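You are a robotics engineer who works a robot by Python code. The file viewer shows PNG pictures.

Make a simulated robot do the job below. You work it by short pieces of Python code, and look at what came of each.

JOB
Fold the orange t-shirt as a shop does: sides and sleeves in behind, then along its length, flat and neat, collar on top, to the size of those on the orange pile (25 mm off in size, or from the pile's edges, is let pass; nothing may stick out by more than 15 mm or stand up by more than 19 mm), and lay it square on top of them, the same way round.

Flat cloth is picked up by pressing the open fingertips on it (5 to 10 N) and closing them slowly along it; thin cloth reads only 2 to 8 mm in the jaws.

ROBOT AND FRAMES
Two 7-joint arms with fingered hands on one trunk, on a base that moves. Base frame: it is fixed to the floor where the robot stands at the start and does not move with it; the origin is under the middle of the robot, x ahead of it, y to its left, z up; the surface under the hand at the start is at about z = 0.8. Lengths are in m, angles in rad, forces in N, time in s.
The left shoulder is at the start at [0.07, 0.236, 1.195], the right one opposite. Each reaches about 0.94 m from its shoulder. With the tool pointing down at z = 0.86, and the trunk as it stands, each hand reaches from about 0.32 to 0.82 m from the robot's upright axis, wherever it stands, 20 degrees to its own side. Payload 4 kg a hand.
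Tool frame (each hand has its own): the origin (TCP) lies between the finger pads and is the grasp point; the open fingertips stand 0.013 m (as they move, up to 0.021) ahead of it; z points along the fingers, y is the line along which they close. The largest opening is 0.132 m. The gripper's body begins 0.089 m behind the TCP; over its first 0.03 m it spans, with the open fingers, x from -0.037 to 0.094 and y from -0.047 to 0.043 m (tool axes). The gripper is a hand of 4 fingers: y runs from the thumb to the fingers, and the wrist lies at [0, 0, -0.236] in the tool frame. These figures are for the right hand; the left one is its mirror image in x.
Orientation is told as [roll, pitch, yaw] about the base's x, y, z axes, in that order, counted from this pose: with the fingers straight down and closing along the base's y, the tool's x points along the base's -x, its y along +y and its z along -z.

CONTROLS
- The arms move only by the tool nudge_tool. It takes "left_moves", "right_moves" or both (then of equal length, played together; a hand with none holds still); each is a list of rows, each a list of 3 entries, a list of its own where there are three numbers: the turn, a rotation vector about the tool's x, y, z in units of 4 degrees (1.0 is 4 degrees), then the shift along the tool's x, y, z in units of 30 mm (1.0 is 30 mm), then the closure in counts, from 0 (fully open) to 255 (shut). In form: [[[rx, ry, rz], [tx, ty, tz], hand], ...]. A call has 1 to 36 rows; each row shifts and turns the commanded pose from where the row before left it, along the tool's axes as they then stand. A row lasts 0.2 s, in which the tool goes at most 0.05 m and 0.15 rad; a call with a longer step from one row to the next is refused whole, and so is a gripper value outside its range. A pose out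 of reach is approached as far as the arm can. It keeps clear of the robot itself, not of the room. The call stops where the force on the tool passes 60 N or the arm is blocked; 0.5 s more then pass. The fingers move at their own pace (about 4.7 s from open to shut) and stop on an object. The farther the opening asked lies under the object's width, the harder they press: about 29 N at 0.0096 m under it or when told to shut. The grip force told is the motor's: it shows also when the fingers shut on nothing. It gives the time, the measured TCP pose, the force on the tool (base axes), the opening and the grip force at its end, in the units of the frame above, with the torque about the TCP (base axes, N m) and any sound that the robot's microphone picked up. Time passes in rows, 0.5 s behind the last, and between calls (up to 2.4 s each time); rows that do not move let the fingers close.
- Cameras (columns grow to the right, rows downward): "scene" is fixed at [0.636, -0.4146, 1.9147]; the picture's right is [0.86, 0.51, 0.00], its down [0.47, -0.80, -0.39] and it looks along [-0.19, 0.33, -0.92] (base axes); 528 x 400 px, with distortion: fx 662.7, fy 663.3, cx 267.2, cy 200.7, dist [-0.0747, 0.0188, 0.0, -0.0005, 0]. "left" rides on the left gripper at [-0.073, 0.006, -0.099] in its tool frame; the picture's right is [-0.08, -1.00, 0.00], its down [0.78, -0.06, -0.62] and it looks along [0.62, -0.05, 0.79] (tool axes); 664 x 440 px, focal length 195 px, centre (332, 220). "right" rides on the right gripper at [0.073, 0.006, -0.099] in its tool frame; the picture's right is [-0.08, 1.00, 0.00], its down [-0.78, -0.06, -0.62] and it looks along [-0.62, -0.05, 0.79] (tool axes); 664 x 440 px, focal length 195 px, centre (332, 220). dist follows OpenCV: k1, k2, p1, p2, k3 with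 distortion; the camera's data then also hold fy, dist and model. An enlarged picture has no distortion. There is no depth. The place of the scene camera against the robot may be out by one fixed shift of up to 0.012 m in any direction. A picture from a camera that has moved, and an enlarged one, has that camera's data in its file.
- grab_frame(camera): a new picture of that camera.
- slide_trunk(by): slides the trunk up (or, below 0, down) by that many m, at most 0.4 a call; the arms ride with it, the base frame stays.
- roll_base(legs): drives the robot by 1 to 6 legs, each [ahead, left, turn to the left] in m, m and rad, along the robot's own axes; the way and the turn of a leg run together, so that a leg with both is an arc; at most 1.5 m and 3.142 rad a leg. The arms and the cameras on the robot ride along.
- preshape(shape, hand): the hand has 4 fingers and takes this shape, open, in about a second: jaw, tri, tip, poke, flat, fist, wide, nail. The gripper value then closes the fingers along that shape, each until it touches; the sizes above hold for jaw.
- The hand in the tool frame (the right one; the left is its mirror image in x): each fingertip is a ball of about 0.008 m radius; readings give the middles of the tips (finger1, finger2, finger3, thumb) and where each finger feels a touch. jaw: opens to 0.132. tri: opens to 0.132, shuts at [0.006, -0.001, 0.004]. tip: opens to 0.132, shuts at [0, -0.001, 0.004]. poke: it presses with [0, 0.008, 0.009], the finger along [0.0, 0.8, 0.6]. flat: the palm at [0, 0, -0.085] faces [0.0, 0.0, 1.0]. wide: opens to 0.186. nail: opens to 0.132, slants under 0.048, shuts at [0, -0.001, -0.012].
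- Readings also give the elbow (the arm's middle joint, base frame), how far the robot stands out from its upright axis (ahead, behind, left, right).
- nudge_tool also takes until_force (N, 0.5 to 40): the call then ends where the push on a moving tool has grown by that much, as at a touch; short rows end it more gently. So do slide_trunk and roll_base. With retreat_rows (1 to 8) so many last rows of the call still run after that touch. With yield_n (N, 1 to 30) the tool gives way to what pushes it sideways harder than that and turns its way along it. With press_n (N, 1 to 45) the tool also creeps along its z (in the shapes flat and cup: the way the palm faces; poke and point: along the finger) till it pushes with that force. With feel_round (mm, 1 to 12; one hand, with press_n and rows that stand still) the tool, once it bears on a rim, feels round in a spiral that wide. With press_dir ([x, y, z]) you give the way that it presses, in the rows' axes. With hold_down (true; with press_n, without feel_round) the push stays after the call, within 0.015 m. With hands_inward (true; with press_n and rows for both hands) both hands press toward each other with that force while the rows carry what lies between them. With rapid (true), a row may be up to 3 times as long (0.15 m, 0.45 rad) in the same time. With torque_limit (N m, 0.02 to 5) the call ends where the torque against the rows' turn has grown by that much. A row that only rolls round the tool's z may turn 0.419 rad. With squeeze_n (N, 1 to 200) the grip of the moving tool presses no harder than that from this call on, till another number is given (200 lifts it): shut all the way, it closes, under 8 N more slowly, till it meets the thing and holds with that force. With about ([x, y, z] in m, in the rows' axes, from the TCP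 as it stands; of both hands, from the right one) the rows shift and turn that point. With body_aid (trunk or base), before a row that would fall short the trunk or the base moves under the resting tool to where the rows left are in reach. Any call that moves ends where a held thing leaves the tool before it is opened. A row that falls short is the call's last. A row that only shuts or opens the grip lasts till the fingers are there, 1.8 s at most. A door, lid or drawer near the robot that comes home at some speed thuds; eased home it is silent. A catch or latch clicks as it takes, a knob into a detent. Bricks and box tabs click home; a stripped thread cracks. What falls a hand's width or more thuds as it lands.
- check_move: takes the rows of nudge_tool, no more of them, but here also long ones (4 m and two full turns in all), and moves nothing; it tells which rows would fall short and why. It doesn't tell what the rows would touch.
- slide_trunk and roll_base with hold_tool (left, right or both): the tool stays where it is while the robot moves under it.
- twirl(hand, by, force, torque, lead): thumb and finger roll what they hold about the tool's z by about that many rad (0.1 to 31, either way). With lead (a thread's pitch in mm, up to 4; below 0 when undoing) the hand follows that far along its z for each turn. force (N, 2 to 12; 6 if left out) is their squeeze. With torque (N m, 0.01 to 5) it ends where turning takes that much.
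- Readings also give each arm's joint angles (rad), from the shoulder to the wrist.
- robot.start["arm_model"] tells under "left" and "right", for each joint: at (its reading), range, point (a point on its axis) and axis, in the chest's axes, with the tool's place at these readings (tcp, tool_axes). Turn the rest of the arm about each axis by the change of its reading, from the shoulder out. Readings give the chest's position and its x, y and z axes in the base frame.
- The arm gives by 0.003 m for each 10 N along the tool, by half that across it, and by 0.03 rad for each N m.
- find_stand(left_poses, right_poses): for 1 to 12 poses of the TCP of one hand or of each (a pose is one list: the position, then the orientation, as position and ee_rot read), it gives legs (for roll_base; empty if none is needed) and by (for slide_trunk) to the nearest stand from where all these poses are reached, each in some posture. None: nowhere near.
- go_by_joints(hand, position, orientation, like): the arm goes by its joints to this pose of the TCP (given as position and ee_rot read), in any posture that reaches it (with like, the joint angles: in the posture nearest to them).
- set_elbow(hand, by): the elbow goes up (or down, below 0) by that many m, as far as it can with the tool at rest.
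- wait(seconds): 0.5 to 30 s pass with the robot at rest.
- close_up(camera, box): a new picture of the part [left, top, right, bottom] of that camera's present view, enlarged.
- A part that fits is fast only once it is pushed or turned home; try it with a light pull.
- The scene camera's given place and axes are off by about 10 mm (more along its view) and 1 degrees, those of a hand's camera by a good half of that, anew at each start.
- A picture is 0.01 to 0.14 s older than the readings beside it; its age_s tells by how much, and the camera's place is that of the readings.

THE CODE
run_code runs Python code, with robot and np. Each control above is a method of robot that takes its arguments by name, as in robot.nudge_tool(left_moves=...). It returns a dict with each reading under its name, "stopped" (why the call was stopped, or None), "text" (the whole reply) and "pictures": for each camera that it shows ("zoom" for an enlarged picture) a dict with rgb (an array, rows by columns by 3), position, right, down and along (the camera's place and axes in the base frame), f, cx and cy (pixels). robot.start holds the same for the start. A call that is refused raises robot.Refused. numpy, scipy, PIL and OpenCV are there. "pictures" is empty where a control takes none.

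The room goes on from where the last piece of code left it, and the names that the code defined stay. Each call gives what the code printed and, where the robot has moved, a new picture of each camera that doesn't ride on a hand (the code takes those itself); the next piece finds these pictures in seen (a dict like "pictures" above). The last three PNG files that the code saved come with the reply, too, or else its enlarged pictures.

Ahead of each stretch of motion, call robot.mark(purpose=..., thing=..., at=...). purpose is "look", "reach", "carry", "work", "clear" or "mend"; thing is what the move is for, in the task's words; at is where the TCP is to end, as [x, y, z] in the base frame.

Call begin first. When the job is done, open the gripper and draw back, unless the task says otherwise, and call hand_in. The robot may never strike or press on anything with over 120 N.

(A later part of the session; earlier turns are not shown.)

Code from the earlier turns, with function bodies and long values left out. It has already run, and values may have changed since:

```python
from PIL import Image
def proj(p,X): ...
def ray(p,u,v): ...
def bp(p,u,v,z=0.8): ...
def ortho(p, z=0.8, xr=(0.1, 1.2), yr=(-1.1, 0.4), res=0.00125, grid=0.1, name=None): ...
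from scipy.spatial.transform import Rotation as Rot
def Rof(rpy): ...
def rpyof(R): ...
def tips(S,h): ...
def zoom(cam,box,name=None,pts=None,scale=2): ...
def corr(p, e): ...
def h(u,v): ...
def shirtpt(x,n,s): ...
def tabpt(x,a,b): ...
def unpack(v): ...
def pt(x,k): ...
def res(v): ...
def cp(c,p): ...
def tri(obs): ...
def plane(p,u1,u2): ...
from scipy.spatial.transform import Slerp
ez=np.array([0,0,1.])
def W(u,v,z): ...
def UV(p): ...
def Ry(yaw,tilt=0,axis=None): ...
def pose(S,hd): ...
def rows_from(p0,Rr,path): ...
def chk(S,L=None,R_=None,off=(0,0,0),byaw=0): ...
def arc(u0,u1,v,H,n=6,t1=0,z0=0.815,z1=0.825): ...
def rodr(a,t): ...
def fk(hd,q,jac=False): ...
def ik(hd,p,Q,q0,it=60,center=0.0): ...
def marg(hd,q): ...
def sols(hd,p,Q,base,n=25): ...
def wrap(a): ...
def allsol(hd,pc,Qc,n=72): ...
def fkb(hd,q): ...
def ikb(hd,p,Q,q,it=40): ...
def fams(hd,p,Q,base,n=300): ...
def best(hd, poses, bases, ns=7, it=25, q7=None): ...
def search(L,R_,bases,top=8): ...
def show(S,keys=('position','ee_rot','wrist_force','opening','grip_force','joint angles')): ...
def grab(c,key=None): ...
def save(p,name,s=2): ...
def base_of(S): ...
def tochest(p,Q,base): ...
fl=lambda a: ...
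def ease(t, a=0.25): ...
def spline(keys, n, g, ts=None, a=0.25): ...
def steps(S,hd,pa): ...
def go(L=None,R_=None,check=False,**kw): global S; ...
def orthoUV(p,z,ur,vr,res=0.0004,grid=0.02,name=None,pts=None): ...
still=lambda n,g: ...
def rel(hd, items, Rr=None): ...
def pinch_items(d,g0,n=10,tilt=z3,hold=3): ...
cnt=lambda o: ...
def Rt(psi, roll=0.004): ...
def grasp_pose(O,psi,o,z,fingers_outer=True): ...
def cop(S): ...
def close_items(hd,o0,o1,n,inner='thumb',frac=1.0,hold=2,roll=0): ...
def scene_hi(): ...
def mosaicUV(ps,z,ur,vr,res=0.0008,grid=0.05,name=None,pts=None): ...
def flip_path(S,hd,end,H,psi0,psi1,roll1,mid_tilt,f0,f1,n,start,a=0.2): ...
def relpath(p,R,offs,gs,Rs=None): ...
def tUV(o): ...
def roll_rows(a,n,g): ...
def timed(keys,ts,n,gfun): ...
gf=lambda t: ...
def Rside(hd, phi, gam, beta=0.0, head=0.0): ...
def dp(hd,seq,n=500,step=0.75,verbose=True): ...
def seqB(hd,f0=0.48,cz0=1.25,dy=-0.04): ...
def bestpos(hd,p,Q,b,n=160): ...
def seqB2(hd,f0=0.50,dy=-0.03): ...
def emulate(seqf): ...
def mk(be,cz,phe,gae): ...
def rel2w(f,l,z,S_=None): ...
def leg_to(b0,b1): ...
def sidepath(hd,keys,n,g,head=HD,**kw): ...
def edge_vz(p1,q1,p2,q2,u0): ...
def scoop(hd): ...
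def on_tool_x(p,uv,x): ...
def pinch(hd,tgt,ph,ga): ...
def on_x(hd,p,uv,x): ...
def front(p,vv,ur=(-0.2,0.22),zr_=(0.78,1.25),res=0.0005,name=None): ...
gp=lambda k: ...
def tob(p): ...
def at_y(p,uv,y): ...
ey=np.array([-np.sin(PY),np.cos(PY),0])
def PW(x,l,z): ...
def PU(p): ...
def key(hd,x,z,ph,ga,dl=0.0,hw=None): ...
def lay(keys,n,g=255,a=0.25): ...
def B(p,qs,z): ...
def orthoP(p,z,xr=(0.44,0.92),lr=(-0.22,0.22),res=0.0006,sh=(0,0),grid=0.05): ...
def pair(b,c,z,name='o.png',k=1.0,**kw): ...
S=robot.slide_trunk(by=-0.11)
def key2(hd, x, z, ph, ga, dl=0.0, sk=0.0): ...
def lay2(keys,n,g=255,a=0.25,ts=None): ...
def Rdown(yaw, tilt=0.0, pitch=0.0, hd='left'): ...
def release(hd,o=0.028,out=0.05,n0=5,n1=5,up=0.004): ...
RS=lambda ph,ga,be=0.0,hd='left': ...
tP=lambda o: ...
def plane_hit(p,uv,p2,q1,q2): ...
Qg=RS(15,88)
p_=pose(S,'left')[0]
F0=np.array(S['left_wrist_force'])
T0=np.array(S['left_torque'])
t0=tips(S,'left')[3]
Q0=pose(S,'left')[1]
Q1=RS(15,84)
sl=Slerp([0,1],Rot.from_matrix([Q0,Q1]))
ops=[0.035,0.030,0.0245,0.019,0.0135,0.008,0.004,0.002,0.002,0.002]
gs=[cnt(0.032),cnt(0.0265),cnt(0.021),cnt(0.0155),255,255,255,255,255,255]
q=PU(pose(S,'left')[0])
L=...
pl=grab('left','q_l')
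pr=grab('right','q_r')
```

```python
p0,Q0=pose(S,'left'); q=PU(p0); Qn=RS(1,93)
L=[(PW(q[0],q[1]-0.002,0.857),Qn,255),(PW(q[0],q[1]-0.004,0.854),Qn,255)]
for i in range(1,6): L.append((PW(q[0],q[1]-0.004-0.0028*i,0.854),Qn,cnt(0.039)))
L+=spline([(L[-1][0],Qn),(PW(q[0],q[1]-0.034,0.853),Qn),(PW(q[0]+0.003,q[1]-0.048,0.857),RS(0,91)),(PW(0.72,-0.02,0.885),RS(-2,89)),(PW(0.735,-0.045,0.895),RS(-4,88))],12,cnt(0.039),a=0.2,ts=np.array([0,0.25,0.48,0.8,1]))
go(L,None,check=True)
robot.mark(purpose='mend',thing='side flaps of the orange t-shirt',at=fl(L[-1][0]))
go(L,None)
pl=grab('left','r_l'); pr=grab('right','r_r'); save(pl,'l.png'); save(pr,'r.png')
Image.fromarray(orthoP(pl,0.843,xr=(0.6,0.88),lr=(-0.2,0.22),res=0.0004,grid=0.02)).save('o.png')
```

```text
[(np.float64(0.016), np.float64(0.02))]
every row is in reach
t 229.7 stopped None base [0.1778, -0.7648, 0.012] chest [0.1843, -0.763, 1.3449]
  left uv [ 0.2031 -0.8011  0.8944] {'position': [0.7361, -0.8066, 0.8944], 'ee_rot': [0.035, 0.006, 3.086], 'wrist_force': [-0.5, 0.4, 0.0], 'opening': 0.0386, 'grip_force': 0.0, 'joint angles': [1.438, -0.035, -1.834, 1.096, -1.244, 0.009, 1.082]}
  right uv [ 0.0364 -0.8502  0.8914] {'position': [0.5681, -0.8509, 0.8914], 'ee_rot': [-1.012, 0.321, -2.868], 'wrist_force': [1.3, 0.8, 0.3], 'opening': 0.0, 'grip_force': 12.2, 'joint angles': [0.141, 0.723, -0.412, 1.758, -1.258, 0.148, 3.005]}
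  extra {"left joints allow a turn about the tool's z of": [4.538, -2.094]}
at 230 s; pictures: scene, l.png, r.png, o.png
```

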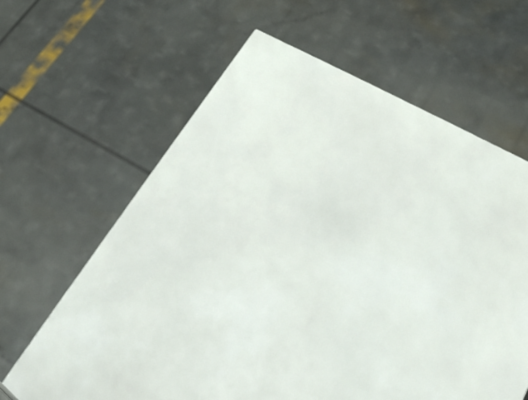

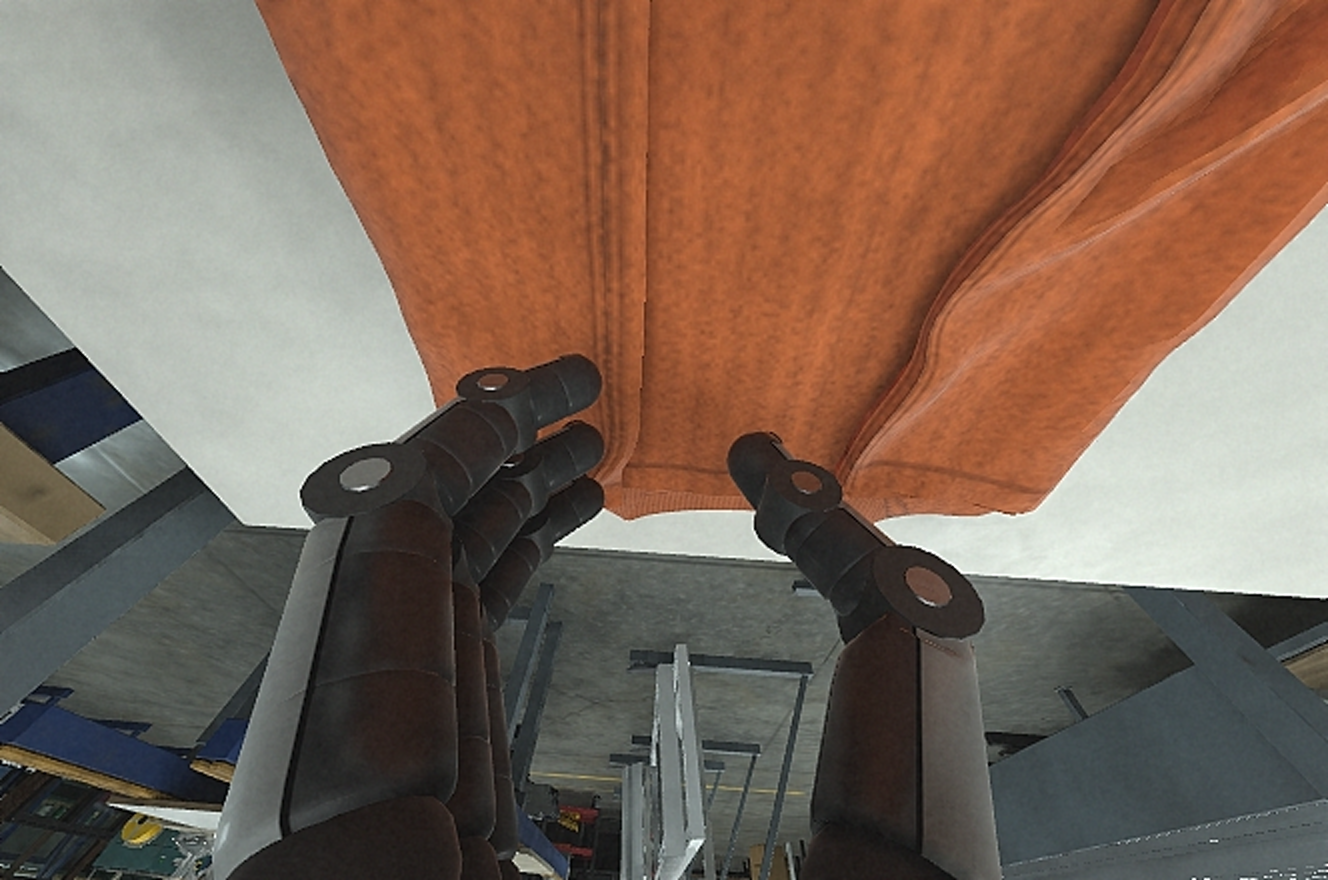

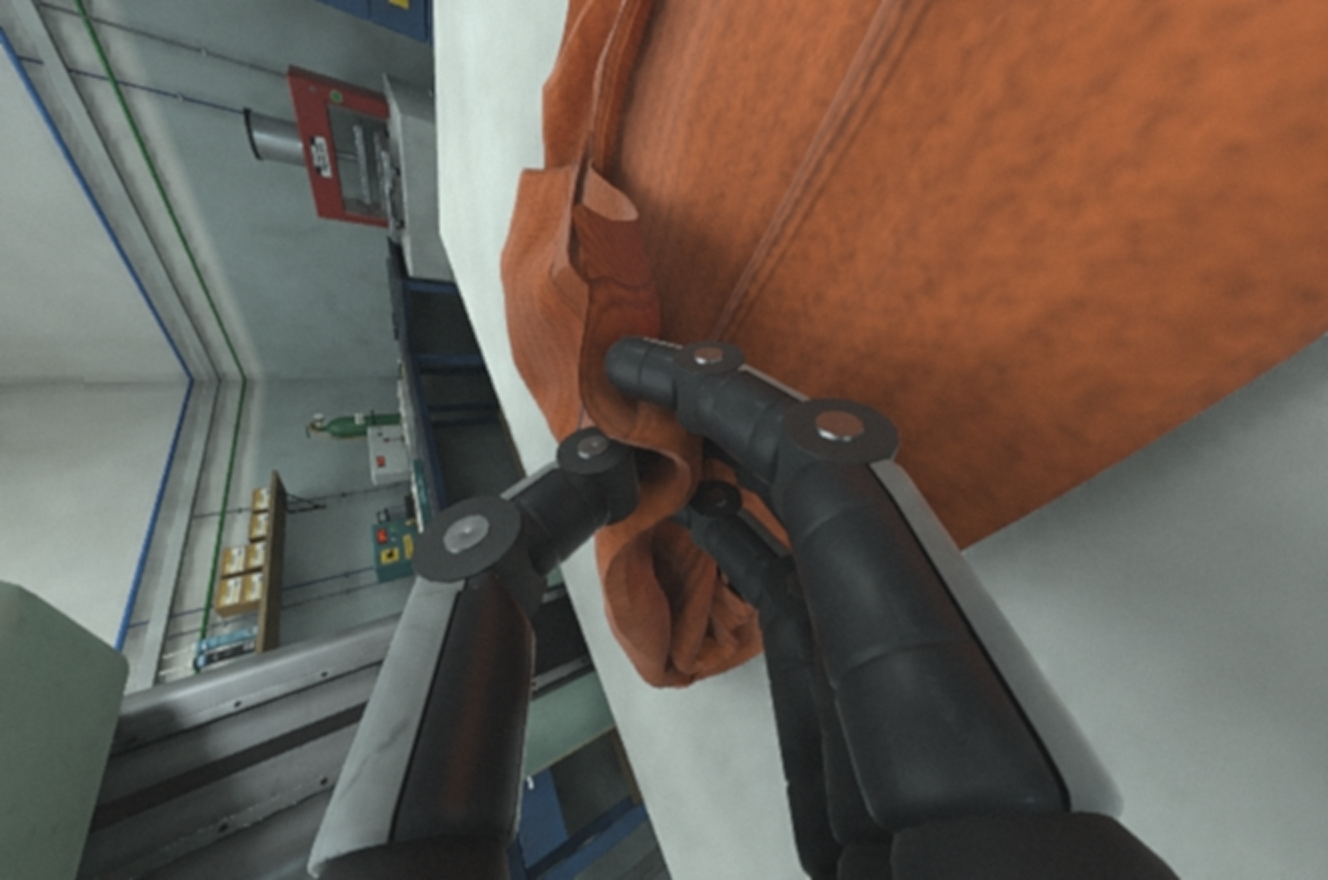

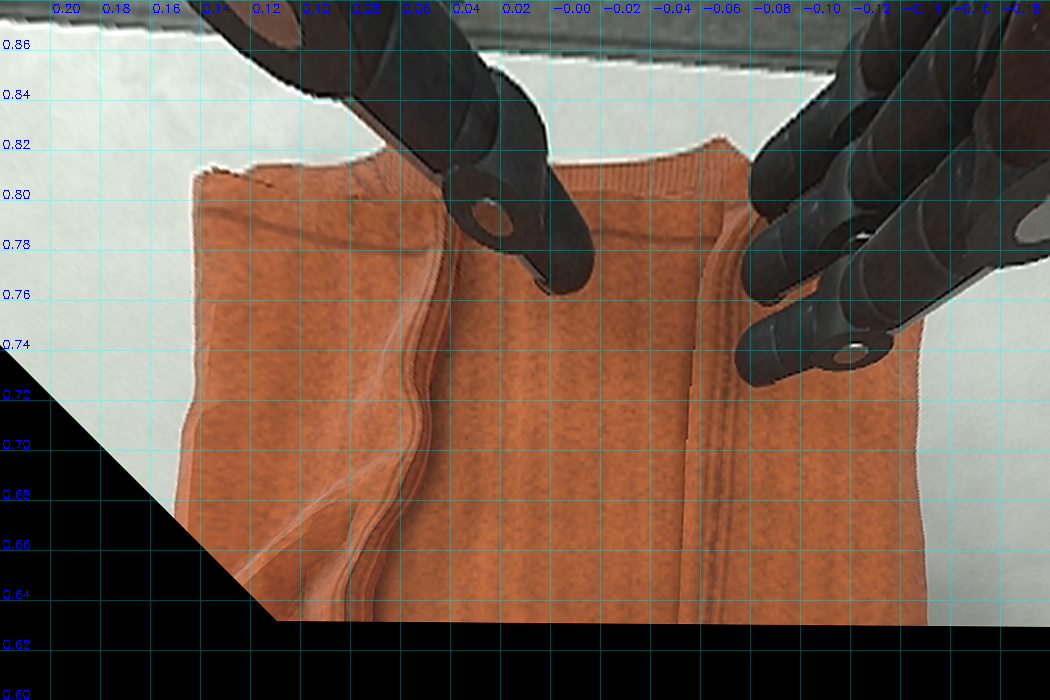

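```python
Qp=Rot.from_rotvec([0,0,0.10]).as_matrix()@RS(158,24,-3)
keys=[pose(S,'left'),(PW(0.715,0.06,0.945),RS(35,75)),(PW(0.66,0.175,0.95),RS(80,56)),(PW(0.585,0.222,0.925),RS(125,37,-3)),(PW(0.541,0.203,0.879),Qp)]
L=spline(keys,27,cnt(0.036),a=0.14,ts=np.array([0,0.24,0.51,0.77,1]))
go(L,None,check=True)
robot.mark(purpose='reach',thing='left shoulder of the orange t-shirt',at=fl(L[-1][0]))
go(L,None)
a=cp('left',zoom('left',[230,70,440,320],'a.png')); b=cp('right',zoom('right',[190,30,370,180],'b.png'))
print(np.round([PU(t) for t in tips(S,'left')],4))
```

```text
[(np.float64(0.021), np.float64(0.144))]
every row is in reach
t 235.7 stopped None base [0.1778, -0.7648, 0.012] chest [0.1824, -0.7608, 1.3452]
  left uv [-0.0013 -0.5612  0.8793] {'position': [0.5387, -0.5609, 0.8793], 'ee_rot': [-1.142, -0.372, -0.004], 'wrist_force': [0.1, 0.2, -0.1], 'opening': 0.0365, 'grip_force': 0.0, 'joint angles': [-0.131, 1.087, -0.476, 1.766, -0.749, 0.553, 3.002]}
  right uv [ 0.0365 -0.8491  0.8916] {'position': [0.5682, -0.8498, 0.8916], 'ee_rot': [-1.01, 0.321, -2.866], 'wrist_force': [1.4, 0.7, 0.4], 'opening': 0.0, 'grip_force': 11.8, 'joint angles': [0.145, 0.721, -0.414, 1.749, -1.26, 0.15, 3.004]}
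  extra {"left joints allow a turn about the tool's z of": [6.283, 0.0]}
[[0.5723 0.2096 0.8634]
 [0.5511 0.2101 0.8551]
 [0.5301 0.2099 0.8458]
 [0.5327 0.1888 0.9015]]
at 236 s; pictures: scene, a.png, b.png
```

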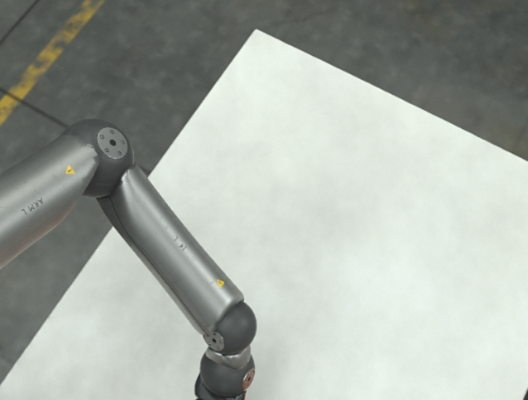

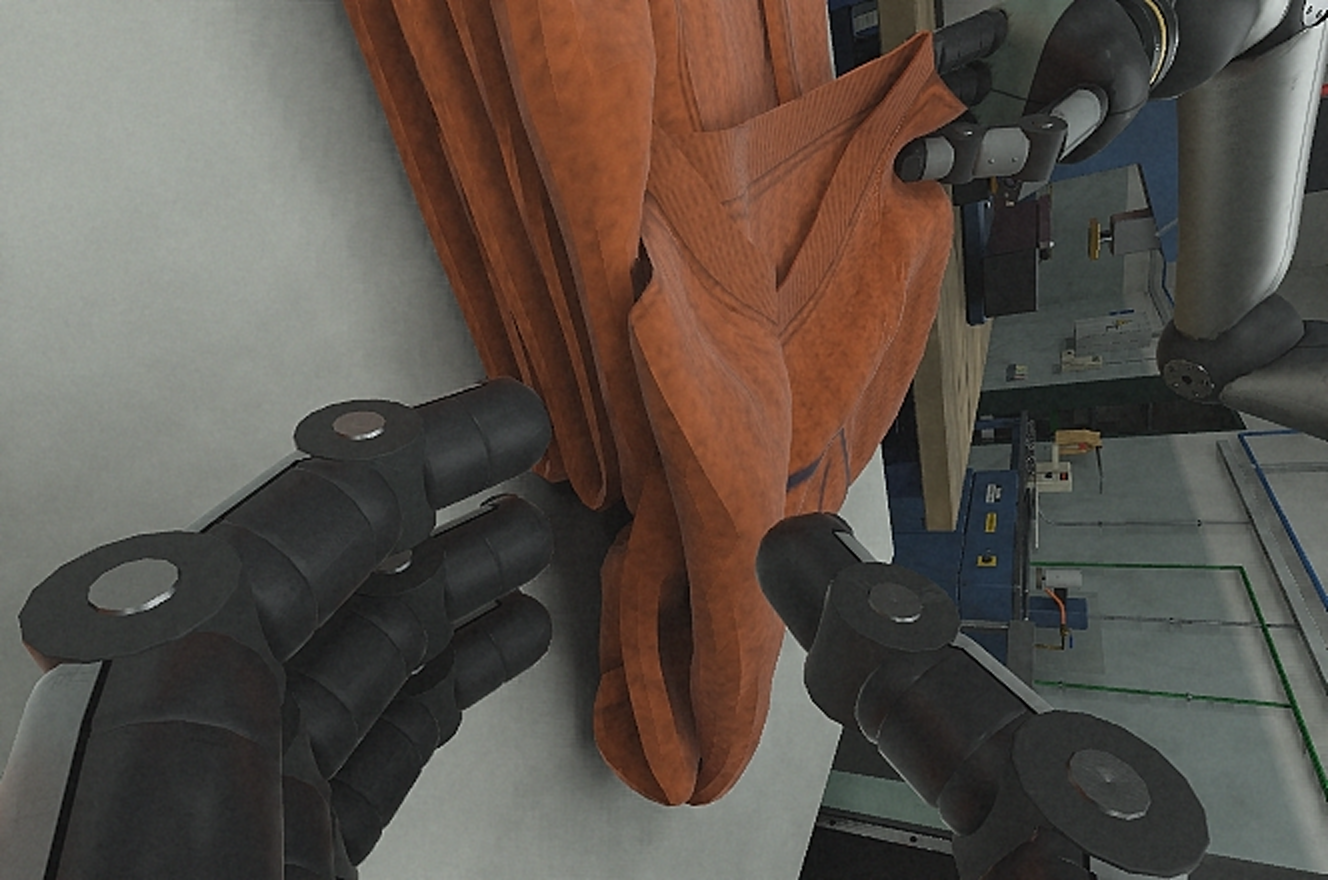

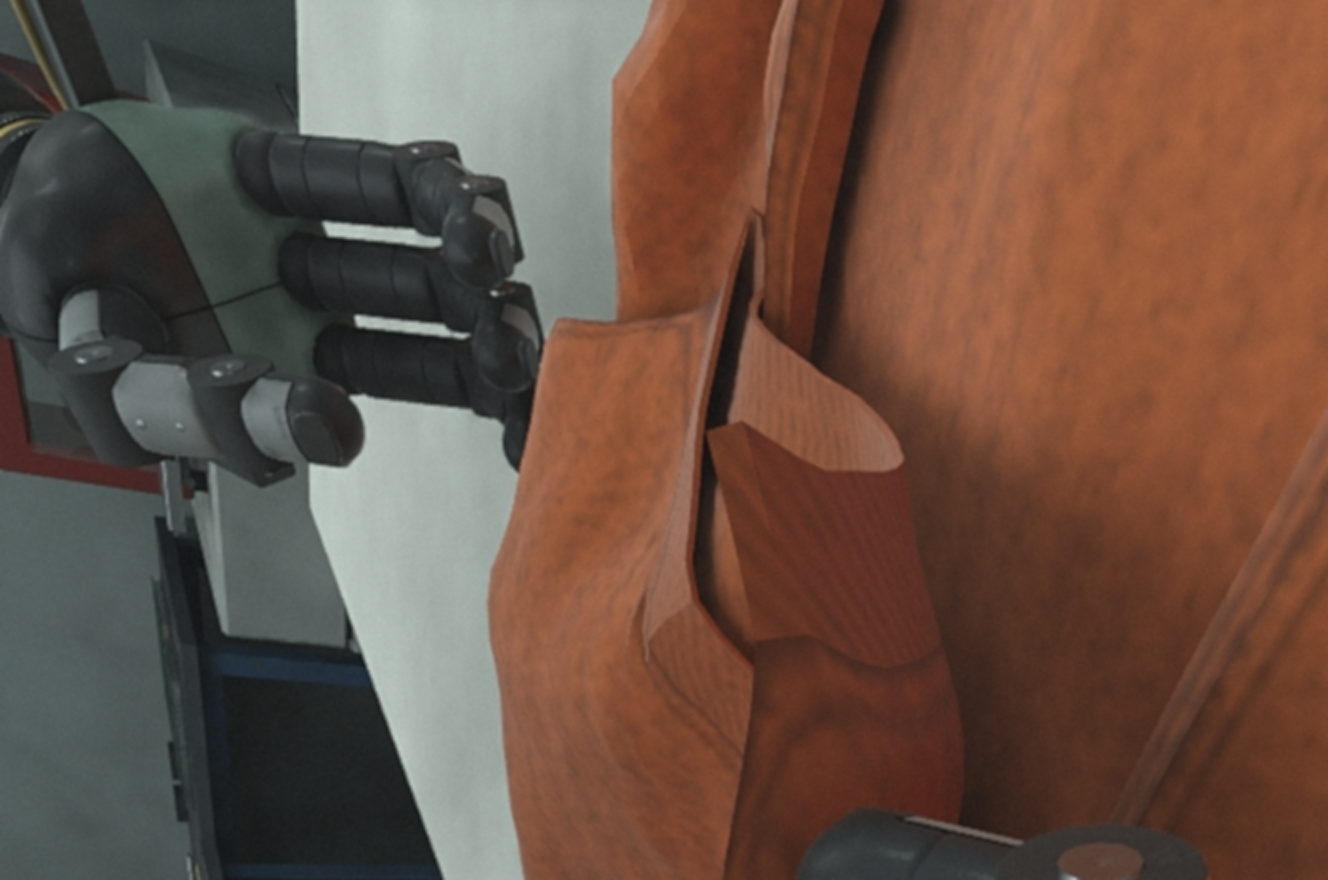

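```python
print('corner',tP([(a,h(631,318)),(b,h(558,320))]),'finger1',tP([(a,h(503,425)),(b,h(480,245))]),'thumb',tP([(a,h(800,560)),(b,h(320,420))]))
def at_l(p,uv,l):
    d=ray(p,*uv); t=(l-PU(p['position'])[1])/(d@ey); return np.round(PU(p['position']+t*d),4)
print('corner underside',[at_l(a,h(*q),0.162) for q in[(631,330),(650,420),(672,500),(690,580)]])
print('top silhouette',[at_l(a,h(*q),0.150) for q in[(700,330),(790,400),(790,490)]])
print('roll bottom',[at_l(a,h(*q),0.135) for q in[(500,30),(540,170),(590,340),(622,490)]],'roll top',[at_l(a,h(*q),0.125) for q in[(655,60),(645,200)]])
print('pile edge',[at_l(a,h(*q),0.136) for q in[(345,10),(490,370),(600,505)]])
print('sleeve',[at_l(a,h(*q),0.15) for q in[(650,480),(622,600),(680,800)]])
print(PU(a['position']))
```

```text
corner (array([0.5718, 0.1637, 0.8663]), [array([5.5, 6.1]), array([ 3.9, -6.5])]) finger1 (array([0.5722, 0.2154, 0.8716]), [array([9.4, 9.5]), array([ 3.9, -7.2])]) thumb (array([0.5322, 0.1919, 0.9071]), [array([19.1,  7.2]), array([14.2, -4.3])])
corner underside [array([0.5718, 0.162 , 0.8628]), array([0.5512, 0.162 , 0.8608]), array([0.53  , 0.162 , 0.8602]), array([0.5057, 0.162 , 0.8584])]
top silhouette [array([0.5661, 0.15  , 0.8725]), array([0.5478, 0.15  , 0.8895]), array([0.5249, 0.15  , 0.8853])]
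roll bottom [array([0.6323, 0.135 , 0.8364]), array([0.6049, 0.135 , 0.835 ]), array([0.5637, 0.135 , 0.8334]), array([0.5177, 0.135 , 0.8274])] roll top [array([0.6178, 0.125 , 0.8654]), array([0.592 , 0.125 , 0.8545])]
pile edge [array([0.6479, 0.136 , 0.7977]), array([0.56  , 0.136 , 0.7969]), array([0.5131, 0.136 , 0.8182])]
sleeve [array([0.5291, 0.15  , 0.848 ]), array([0.4871, 0.15  , 0.8247]), array([0.3883, 0.15  , 0.8166])]
[0.6051 0.287  0.9385]
at 236 s; pictures: none, as the robot has not moved
```

```python
f2=[PU(tips(S,'left')[1]),(0.550,0.185,0.843),(0.550,0.147,0.842),(0.549,0.142,0.855),(0.548,0.141,0.866)]
os_=[0.0365,0.046,0.046,0.036,0.028]; ts=[0,0.27,0.58,0.8,1]
Qc=pose(S,'left')[1]
keys=[(PW(*f)-Qp@np.array([0,0.008+o/2,0.005]),Qp) for f,o in zip(f2,os_)]; keys[0]=pose(S,'left')
L=timed(keys,ts,12,lambda t:cnt(np.interp(min(1,t+0.08),ts,os_)))
go(L,None,check=True)
robot.mark(purpose='reach',thing='left shoulder of the orange t-shirt',at=fl(L[-1][0]))
go(L,None)
a=cp('left',zoom('left',[230,90,440,300],'a.png')); b=cp('right',zoom('right',[190,30,370,180],'b.png'))
print(np.round([PU(t) for t in tips(S,'left')],4))
```

```text
[(np.float64(0.013), np.float64(0.002))]
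every row is in reach
t 238.6 stopped None base [0.1778, -0.7648, 0.012] chest [0.1823, -0.7611, 1.3449]
  left uv [ 0.     -0.6289  0.8865] {'position': [0.5381, -0.6286, 0.8865], 'ee_rot': [-1.143, -0.368, 0.004], 'wrist_force': [-0.1, 0.0, -0.3], 'opening': 0.0299, 'grip_force': 2.9, 'joint angles': [-0.182, 0.892, -0.342, 1.864, -0.878, 0.332, 3.007]}
  right uv [ 0.0363 -0.8492  0.8915] {'position': [0.568, -0.8499, 0.8915], 'ee_rot': [-1.01, 0.321, -2.867], 'wrist_force': [1.3, 0.8, 0.2], 'opening': 0.0, 'grip_force': 11.6, 'joint angles': [0.145, 0.721, -0.414, 1.751, -1.26, 0.15, 3.005]}
  extra {"left joints allow a turn about the tool's z of": [6.283, 0.0]}
[[0.5691 0.1413 0.8726]
 [0.5474 0.1408 0.866 ]
 [0.5265 0.1411 0.8569]
 [0.5325 0.124  0.9061]]
at 239 s; pictures: scene, a.png, b.png
```

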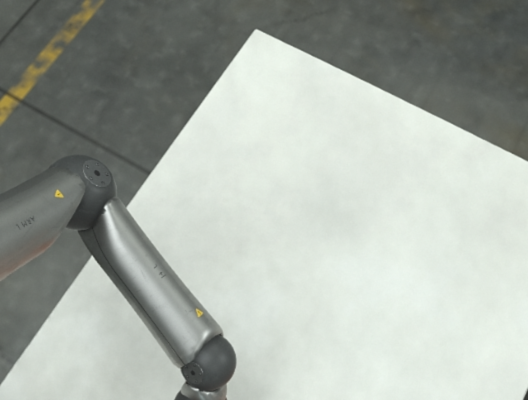

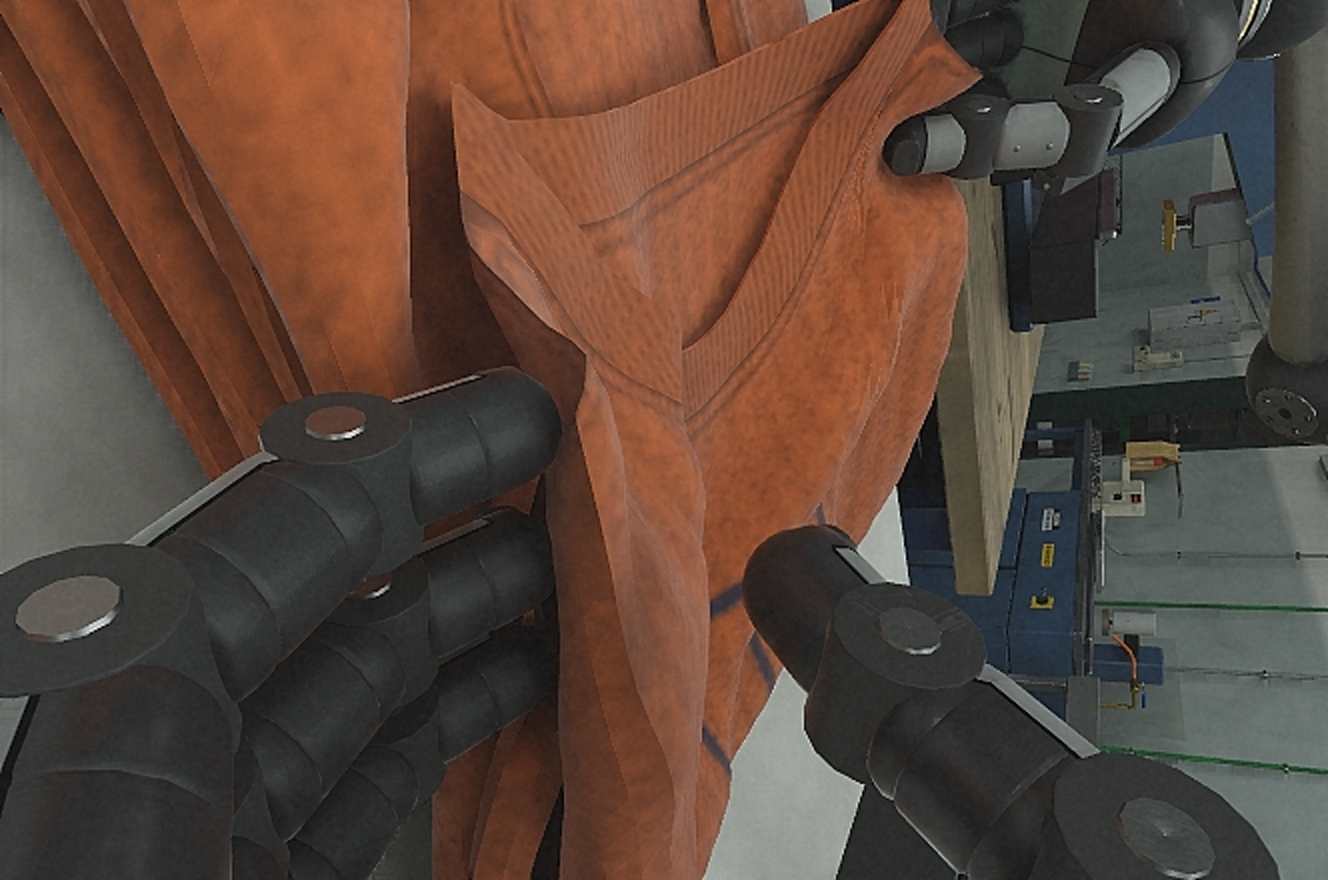

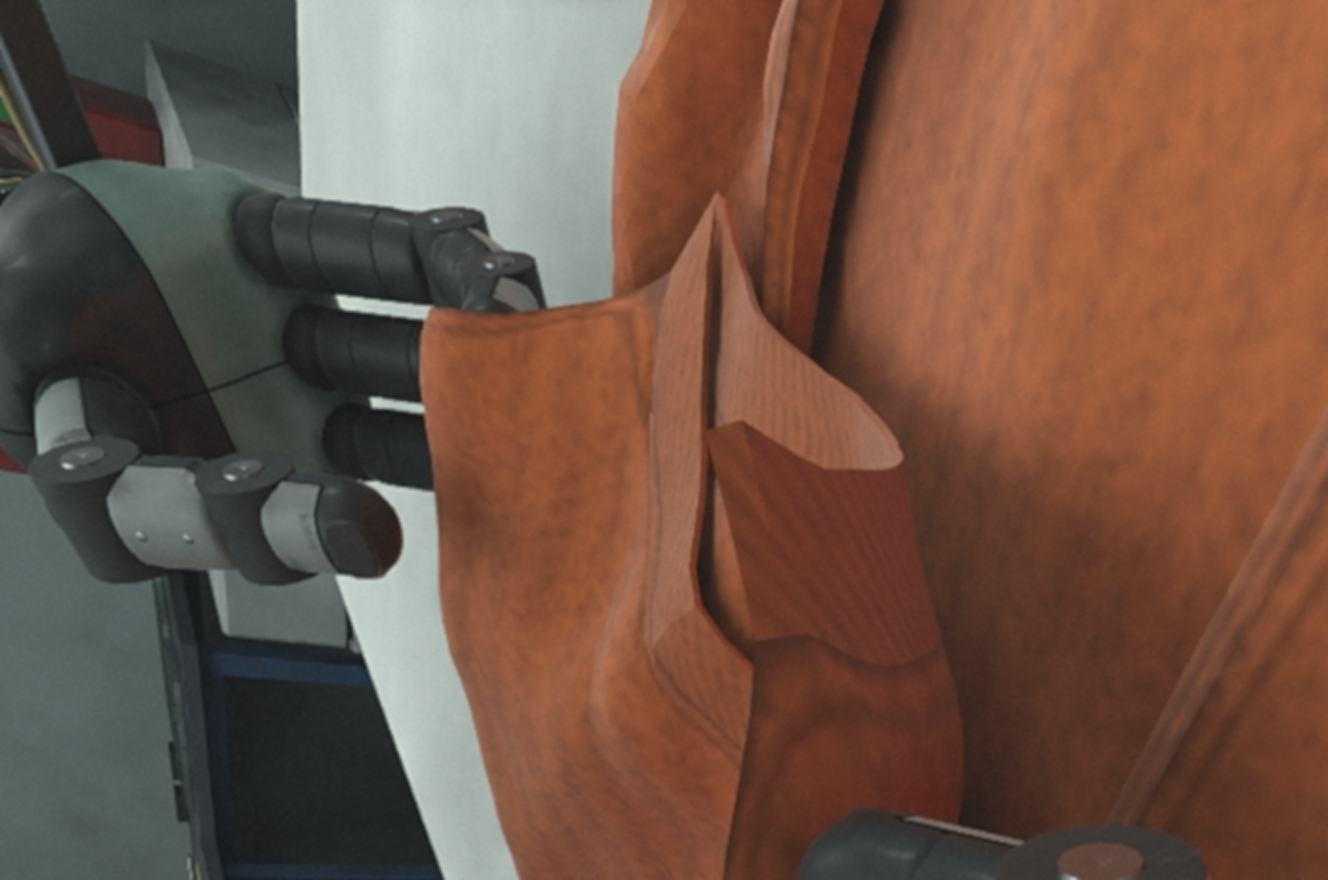

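```python
p0,Q0=pose(S,'left')
for nm,o in(('corner',[(a,h(585,360)),(b,h(430,310))]),('thumb',[(a,h(803,585)),(b,h(352,528))]),('collar tip',[(a,h(453,86)),(b,h(717,195))])):
    X_,e_=tri(o); print(nm,np.round(PU(X_),4),np.round(Q0.T@(X_-p0),4),e_)
print(S['left_fingertips'])
for q in[(600,520),(640,690),(680,800)]:
    X_=plane_hit(a,h(*q),b,h(422,340),h(440,600)); print(X_,np.round(Q0.T@(PW(*X_)-p0),4))
```

```text
corner [0.574  0.1438 0.896 ] [-0.0352  0.0064 -0.0057] [array([17. , 15.7]), array([  7.4, -10.9])]
thumb [0.533  0.1274 0.9112] [-0.0026 -0.0269 -0.0025] [array([18.8,  7.1]), array([13.2, -4.6])]
collar tip [0.6093 0.1047 0.8583] [-0.0549  0.034   0.0495] [array([1.3, 2.9]), array([ 0.5, -2.7])]
[[-0.0222, 0.0236, 0.0049], [0.0004, 0.0218, 0.0049], [0.0231, 0.0227, 0.0051], [-0.0003, -0.0241, 0.0025]]
[0.5652 0.1577 0.8979] [-0.0276  0.0076 -0.0204]
[0.5416 0.1585 0.8957] [-0.0047  0.0019 -0.0236]
[0.5198 0.1565 0.8942] [ 0.0161 -0.0048 -0.0243]
at 239 s; pictures: none, as the robot has not moved
```

```python
f0=tips(S,'left')[1]; Q0=pose(S,'left')[1]
ops=[0.026,0.0205,0.015,0.0095,0.004,0,0,0]; gs=[cnt(0.0235),cnt(0.018),cnt(0.013),255,255,255,255,255]
L=[(f0+ez*0.004*min(1,(i+1)/5)-Q0@np.array([0,0.008+o/2,0.005]),Q0,g) for i,(o,g) in enumerate(zip(ops,gs))]
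go(L,None,squeeze_n=12); cop(S)
a=cp('left',zoom('left',[230,90,440,300],'a.png')); b=cp('right',zoom('right',[190,30,370,180],'b.png'))
for hd in('left','right'): print(PU(pose(S,hd)[0]))
```

```text
t 241.1 stopped None base [0.1778, -0.7648, 0.012] chest [0.1824, -0.761, 1.3449]
  left uv [ 0.0039 -0.6228  0.8792] {'position': [0.5421, -0.6227, 0.8792], 'ee_rot': [-1.143, -0.368, 0.005], 'wrist_force': [0.0, 0.0, 0.0], 'opening': 0.0, 'grip_force': 10.5, 'joint angles': [-0.162, 0.888, -0.354, 1.824, -0.887, 0.351, 2.986]}
  right uv [ 0.0363 -0.8493  0.8915] {'position': [0.568, -0.85, 0.8915], 'ee_rot': [-1.01, 0.321, -2.867], 'wrist_force': [1.0, 0.8, 0.3], 'opening': 0.0, 'grip_force': 11.8, 'joint angles': [0.145, 0.723, -0.414, 1.751, -1.26, 0.15, 3.005]}
  extra {'left_mean force': [-0.07, 0.03, 0.05], 'right_mean force': [1.11, 0.57, 0.4], "left joints allow a turn about the tool's z of": [6.283, 0.0]}
left F tool [0. 0. 0.] centre of pressure x,y(+ = fingers) [-0. -0.] [[-0.0234, 0.0031, 0.0062], [0.0002, 0.0092, 0.0066], [0.0226, 0.0032, 0.0063], [-0.0001, -0.0122, 0.0053]] {}
right F tool [ 1.2 -0.2  0.5] centre of pressure x,y(+ = fingers) [-0.424  0.071] [[0.024, -0.0045, 0.0018], [-0.0002, 0.0132, 0.0072], [-0.023, -0.003, 0.0041], [0.0002, -0.0059, 0.0037]] {}
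[0.5439 0.1421 0.8792]
[ 0.5669 -0.0855  0.8915]
at 242 s; pictures: scene, a.png, b.png
```

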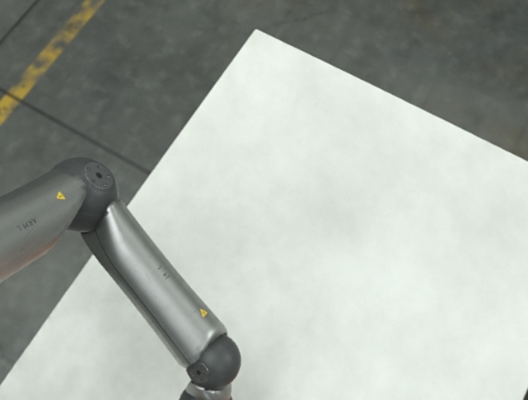

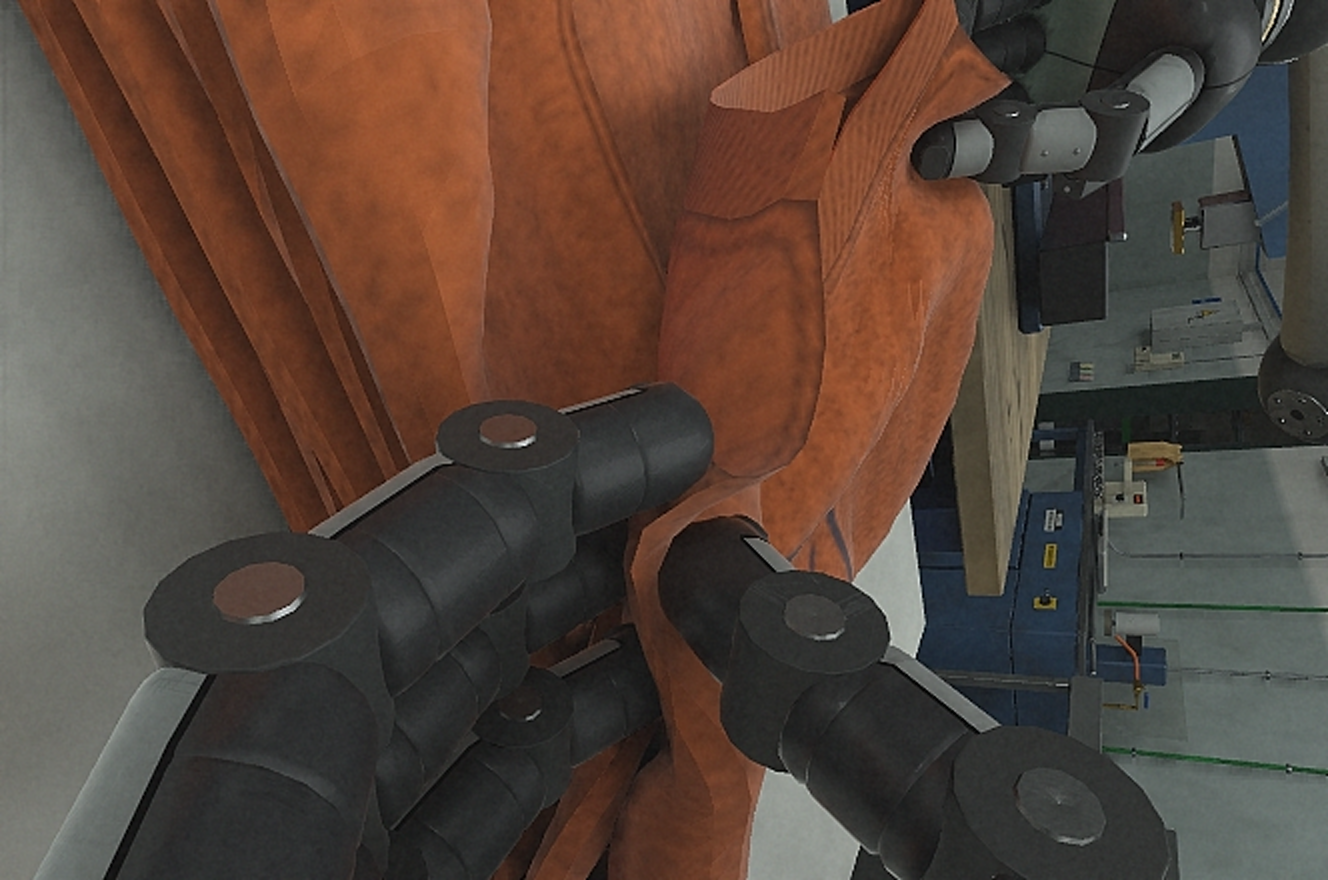

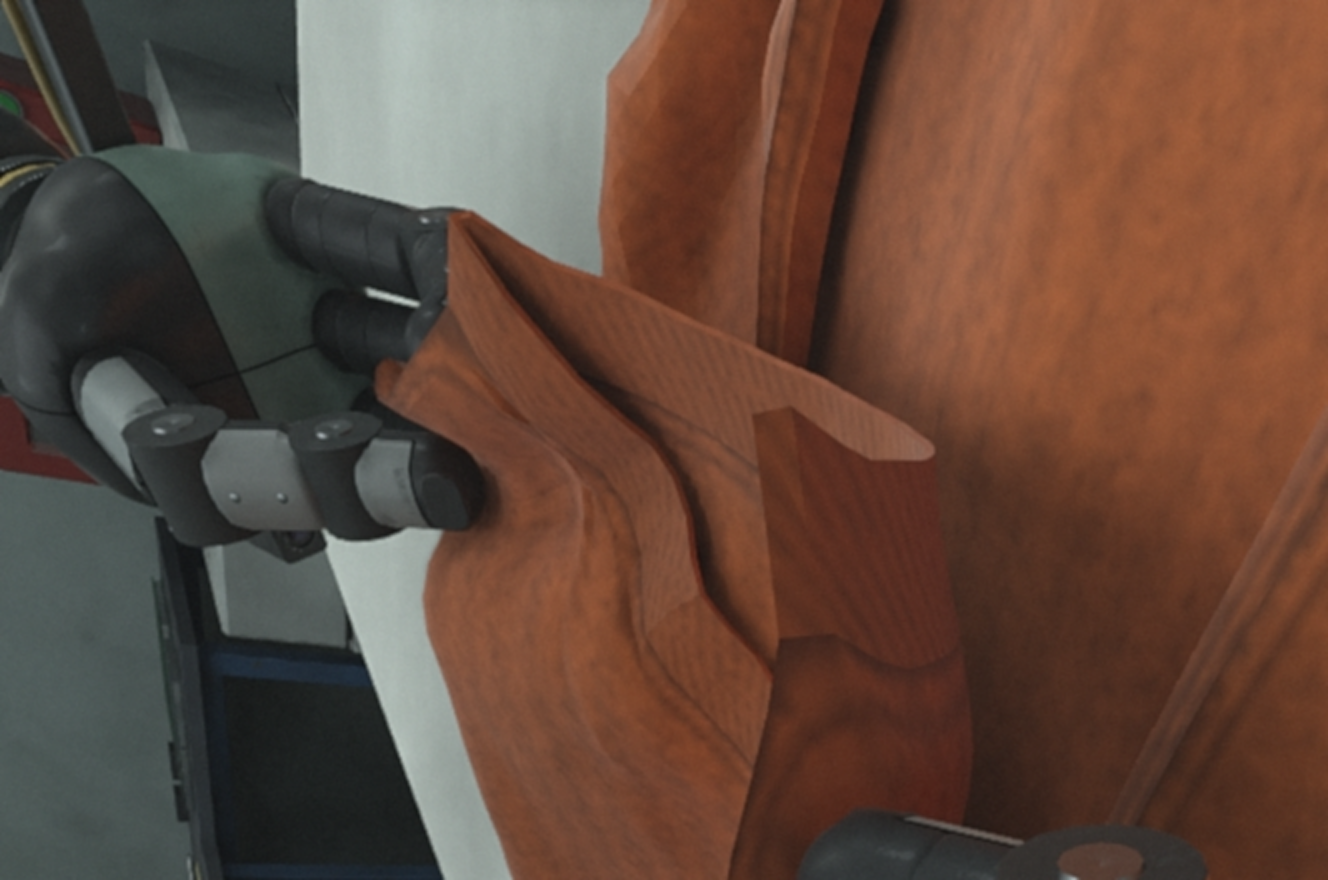

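```python
HW=0.117; OFF=0.002; DS=0.001
up=[(0.535,0.945,138,19,0.018,0.018),(0.51,1.04,112,9,0.006,0.007),(0.515,1.12,99,5,-0.002,0.0),(0.535,1.165,96,5,-0.004,0.0)]
L,R_=lay2(up,15,a=0.22,ts=np.array([0,0.26,0.58,0.84,1.0]))
go(L,R_,check=True)
robot.mark(purpose='work',thing='orange t-shirt, fold along its length',at=fl(L[-1][0]))
go(L,R_)
pl=grab('left','s_l'); pr=grab('right','s_r'); save(pl,'l.png'); save(pr,'r.png'); pair(pl,pr,0.84,k=0.7,xr=(0.42,0.9))
```

```text
[(np.float64(0.028), np.float64(0.131)), (np.float64(0.027), np.float64(0.13))]
every row is in reach
t 245.9 stopped None base [0.1778, -0.7648, 0.012] chest [0.182, -0.7613, 1.346]
  left uv [-0.0034 -0.651   1.1655] {'position': [0.534, -0.6506, 1.1655], 'ee_rot': [-1.264, -1.461, -0.29], 'wrist_force': [0.1, 0.1, -0.6], 'opening': 0.0, 'grip_force': 11.9, 'joint angles': [-0.188, 1.094, -0.01, 2.281, -0.695, 0.709, 2.539]}
  right uv [ 0.0056 -0.8844  1.1645] {'position': [0.5363, -0.8842, 1.1645], 'ee_rot': [-1.292, 1.457, -2.859], 'wrist_force': [1.5, 0.9, 0.3], 'opening': 0.0, 'grip_force': 12.2, 'joint angles': [-0.197, 0.925, 0.164, 2.241, -0.983, 0.731, 2.466]}
  extra {"left joints allow a turn about the tool's z of": [5.585, -0.524], "right joints allow a turn about the tool's z of": [0.524, -5.585]}
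at 247 s; pictures: scene, l.png, r.png, o.png
```

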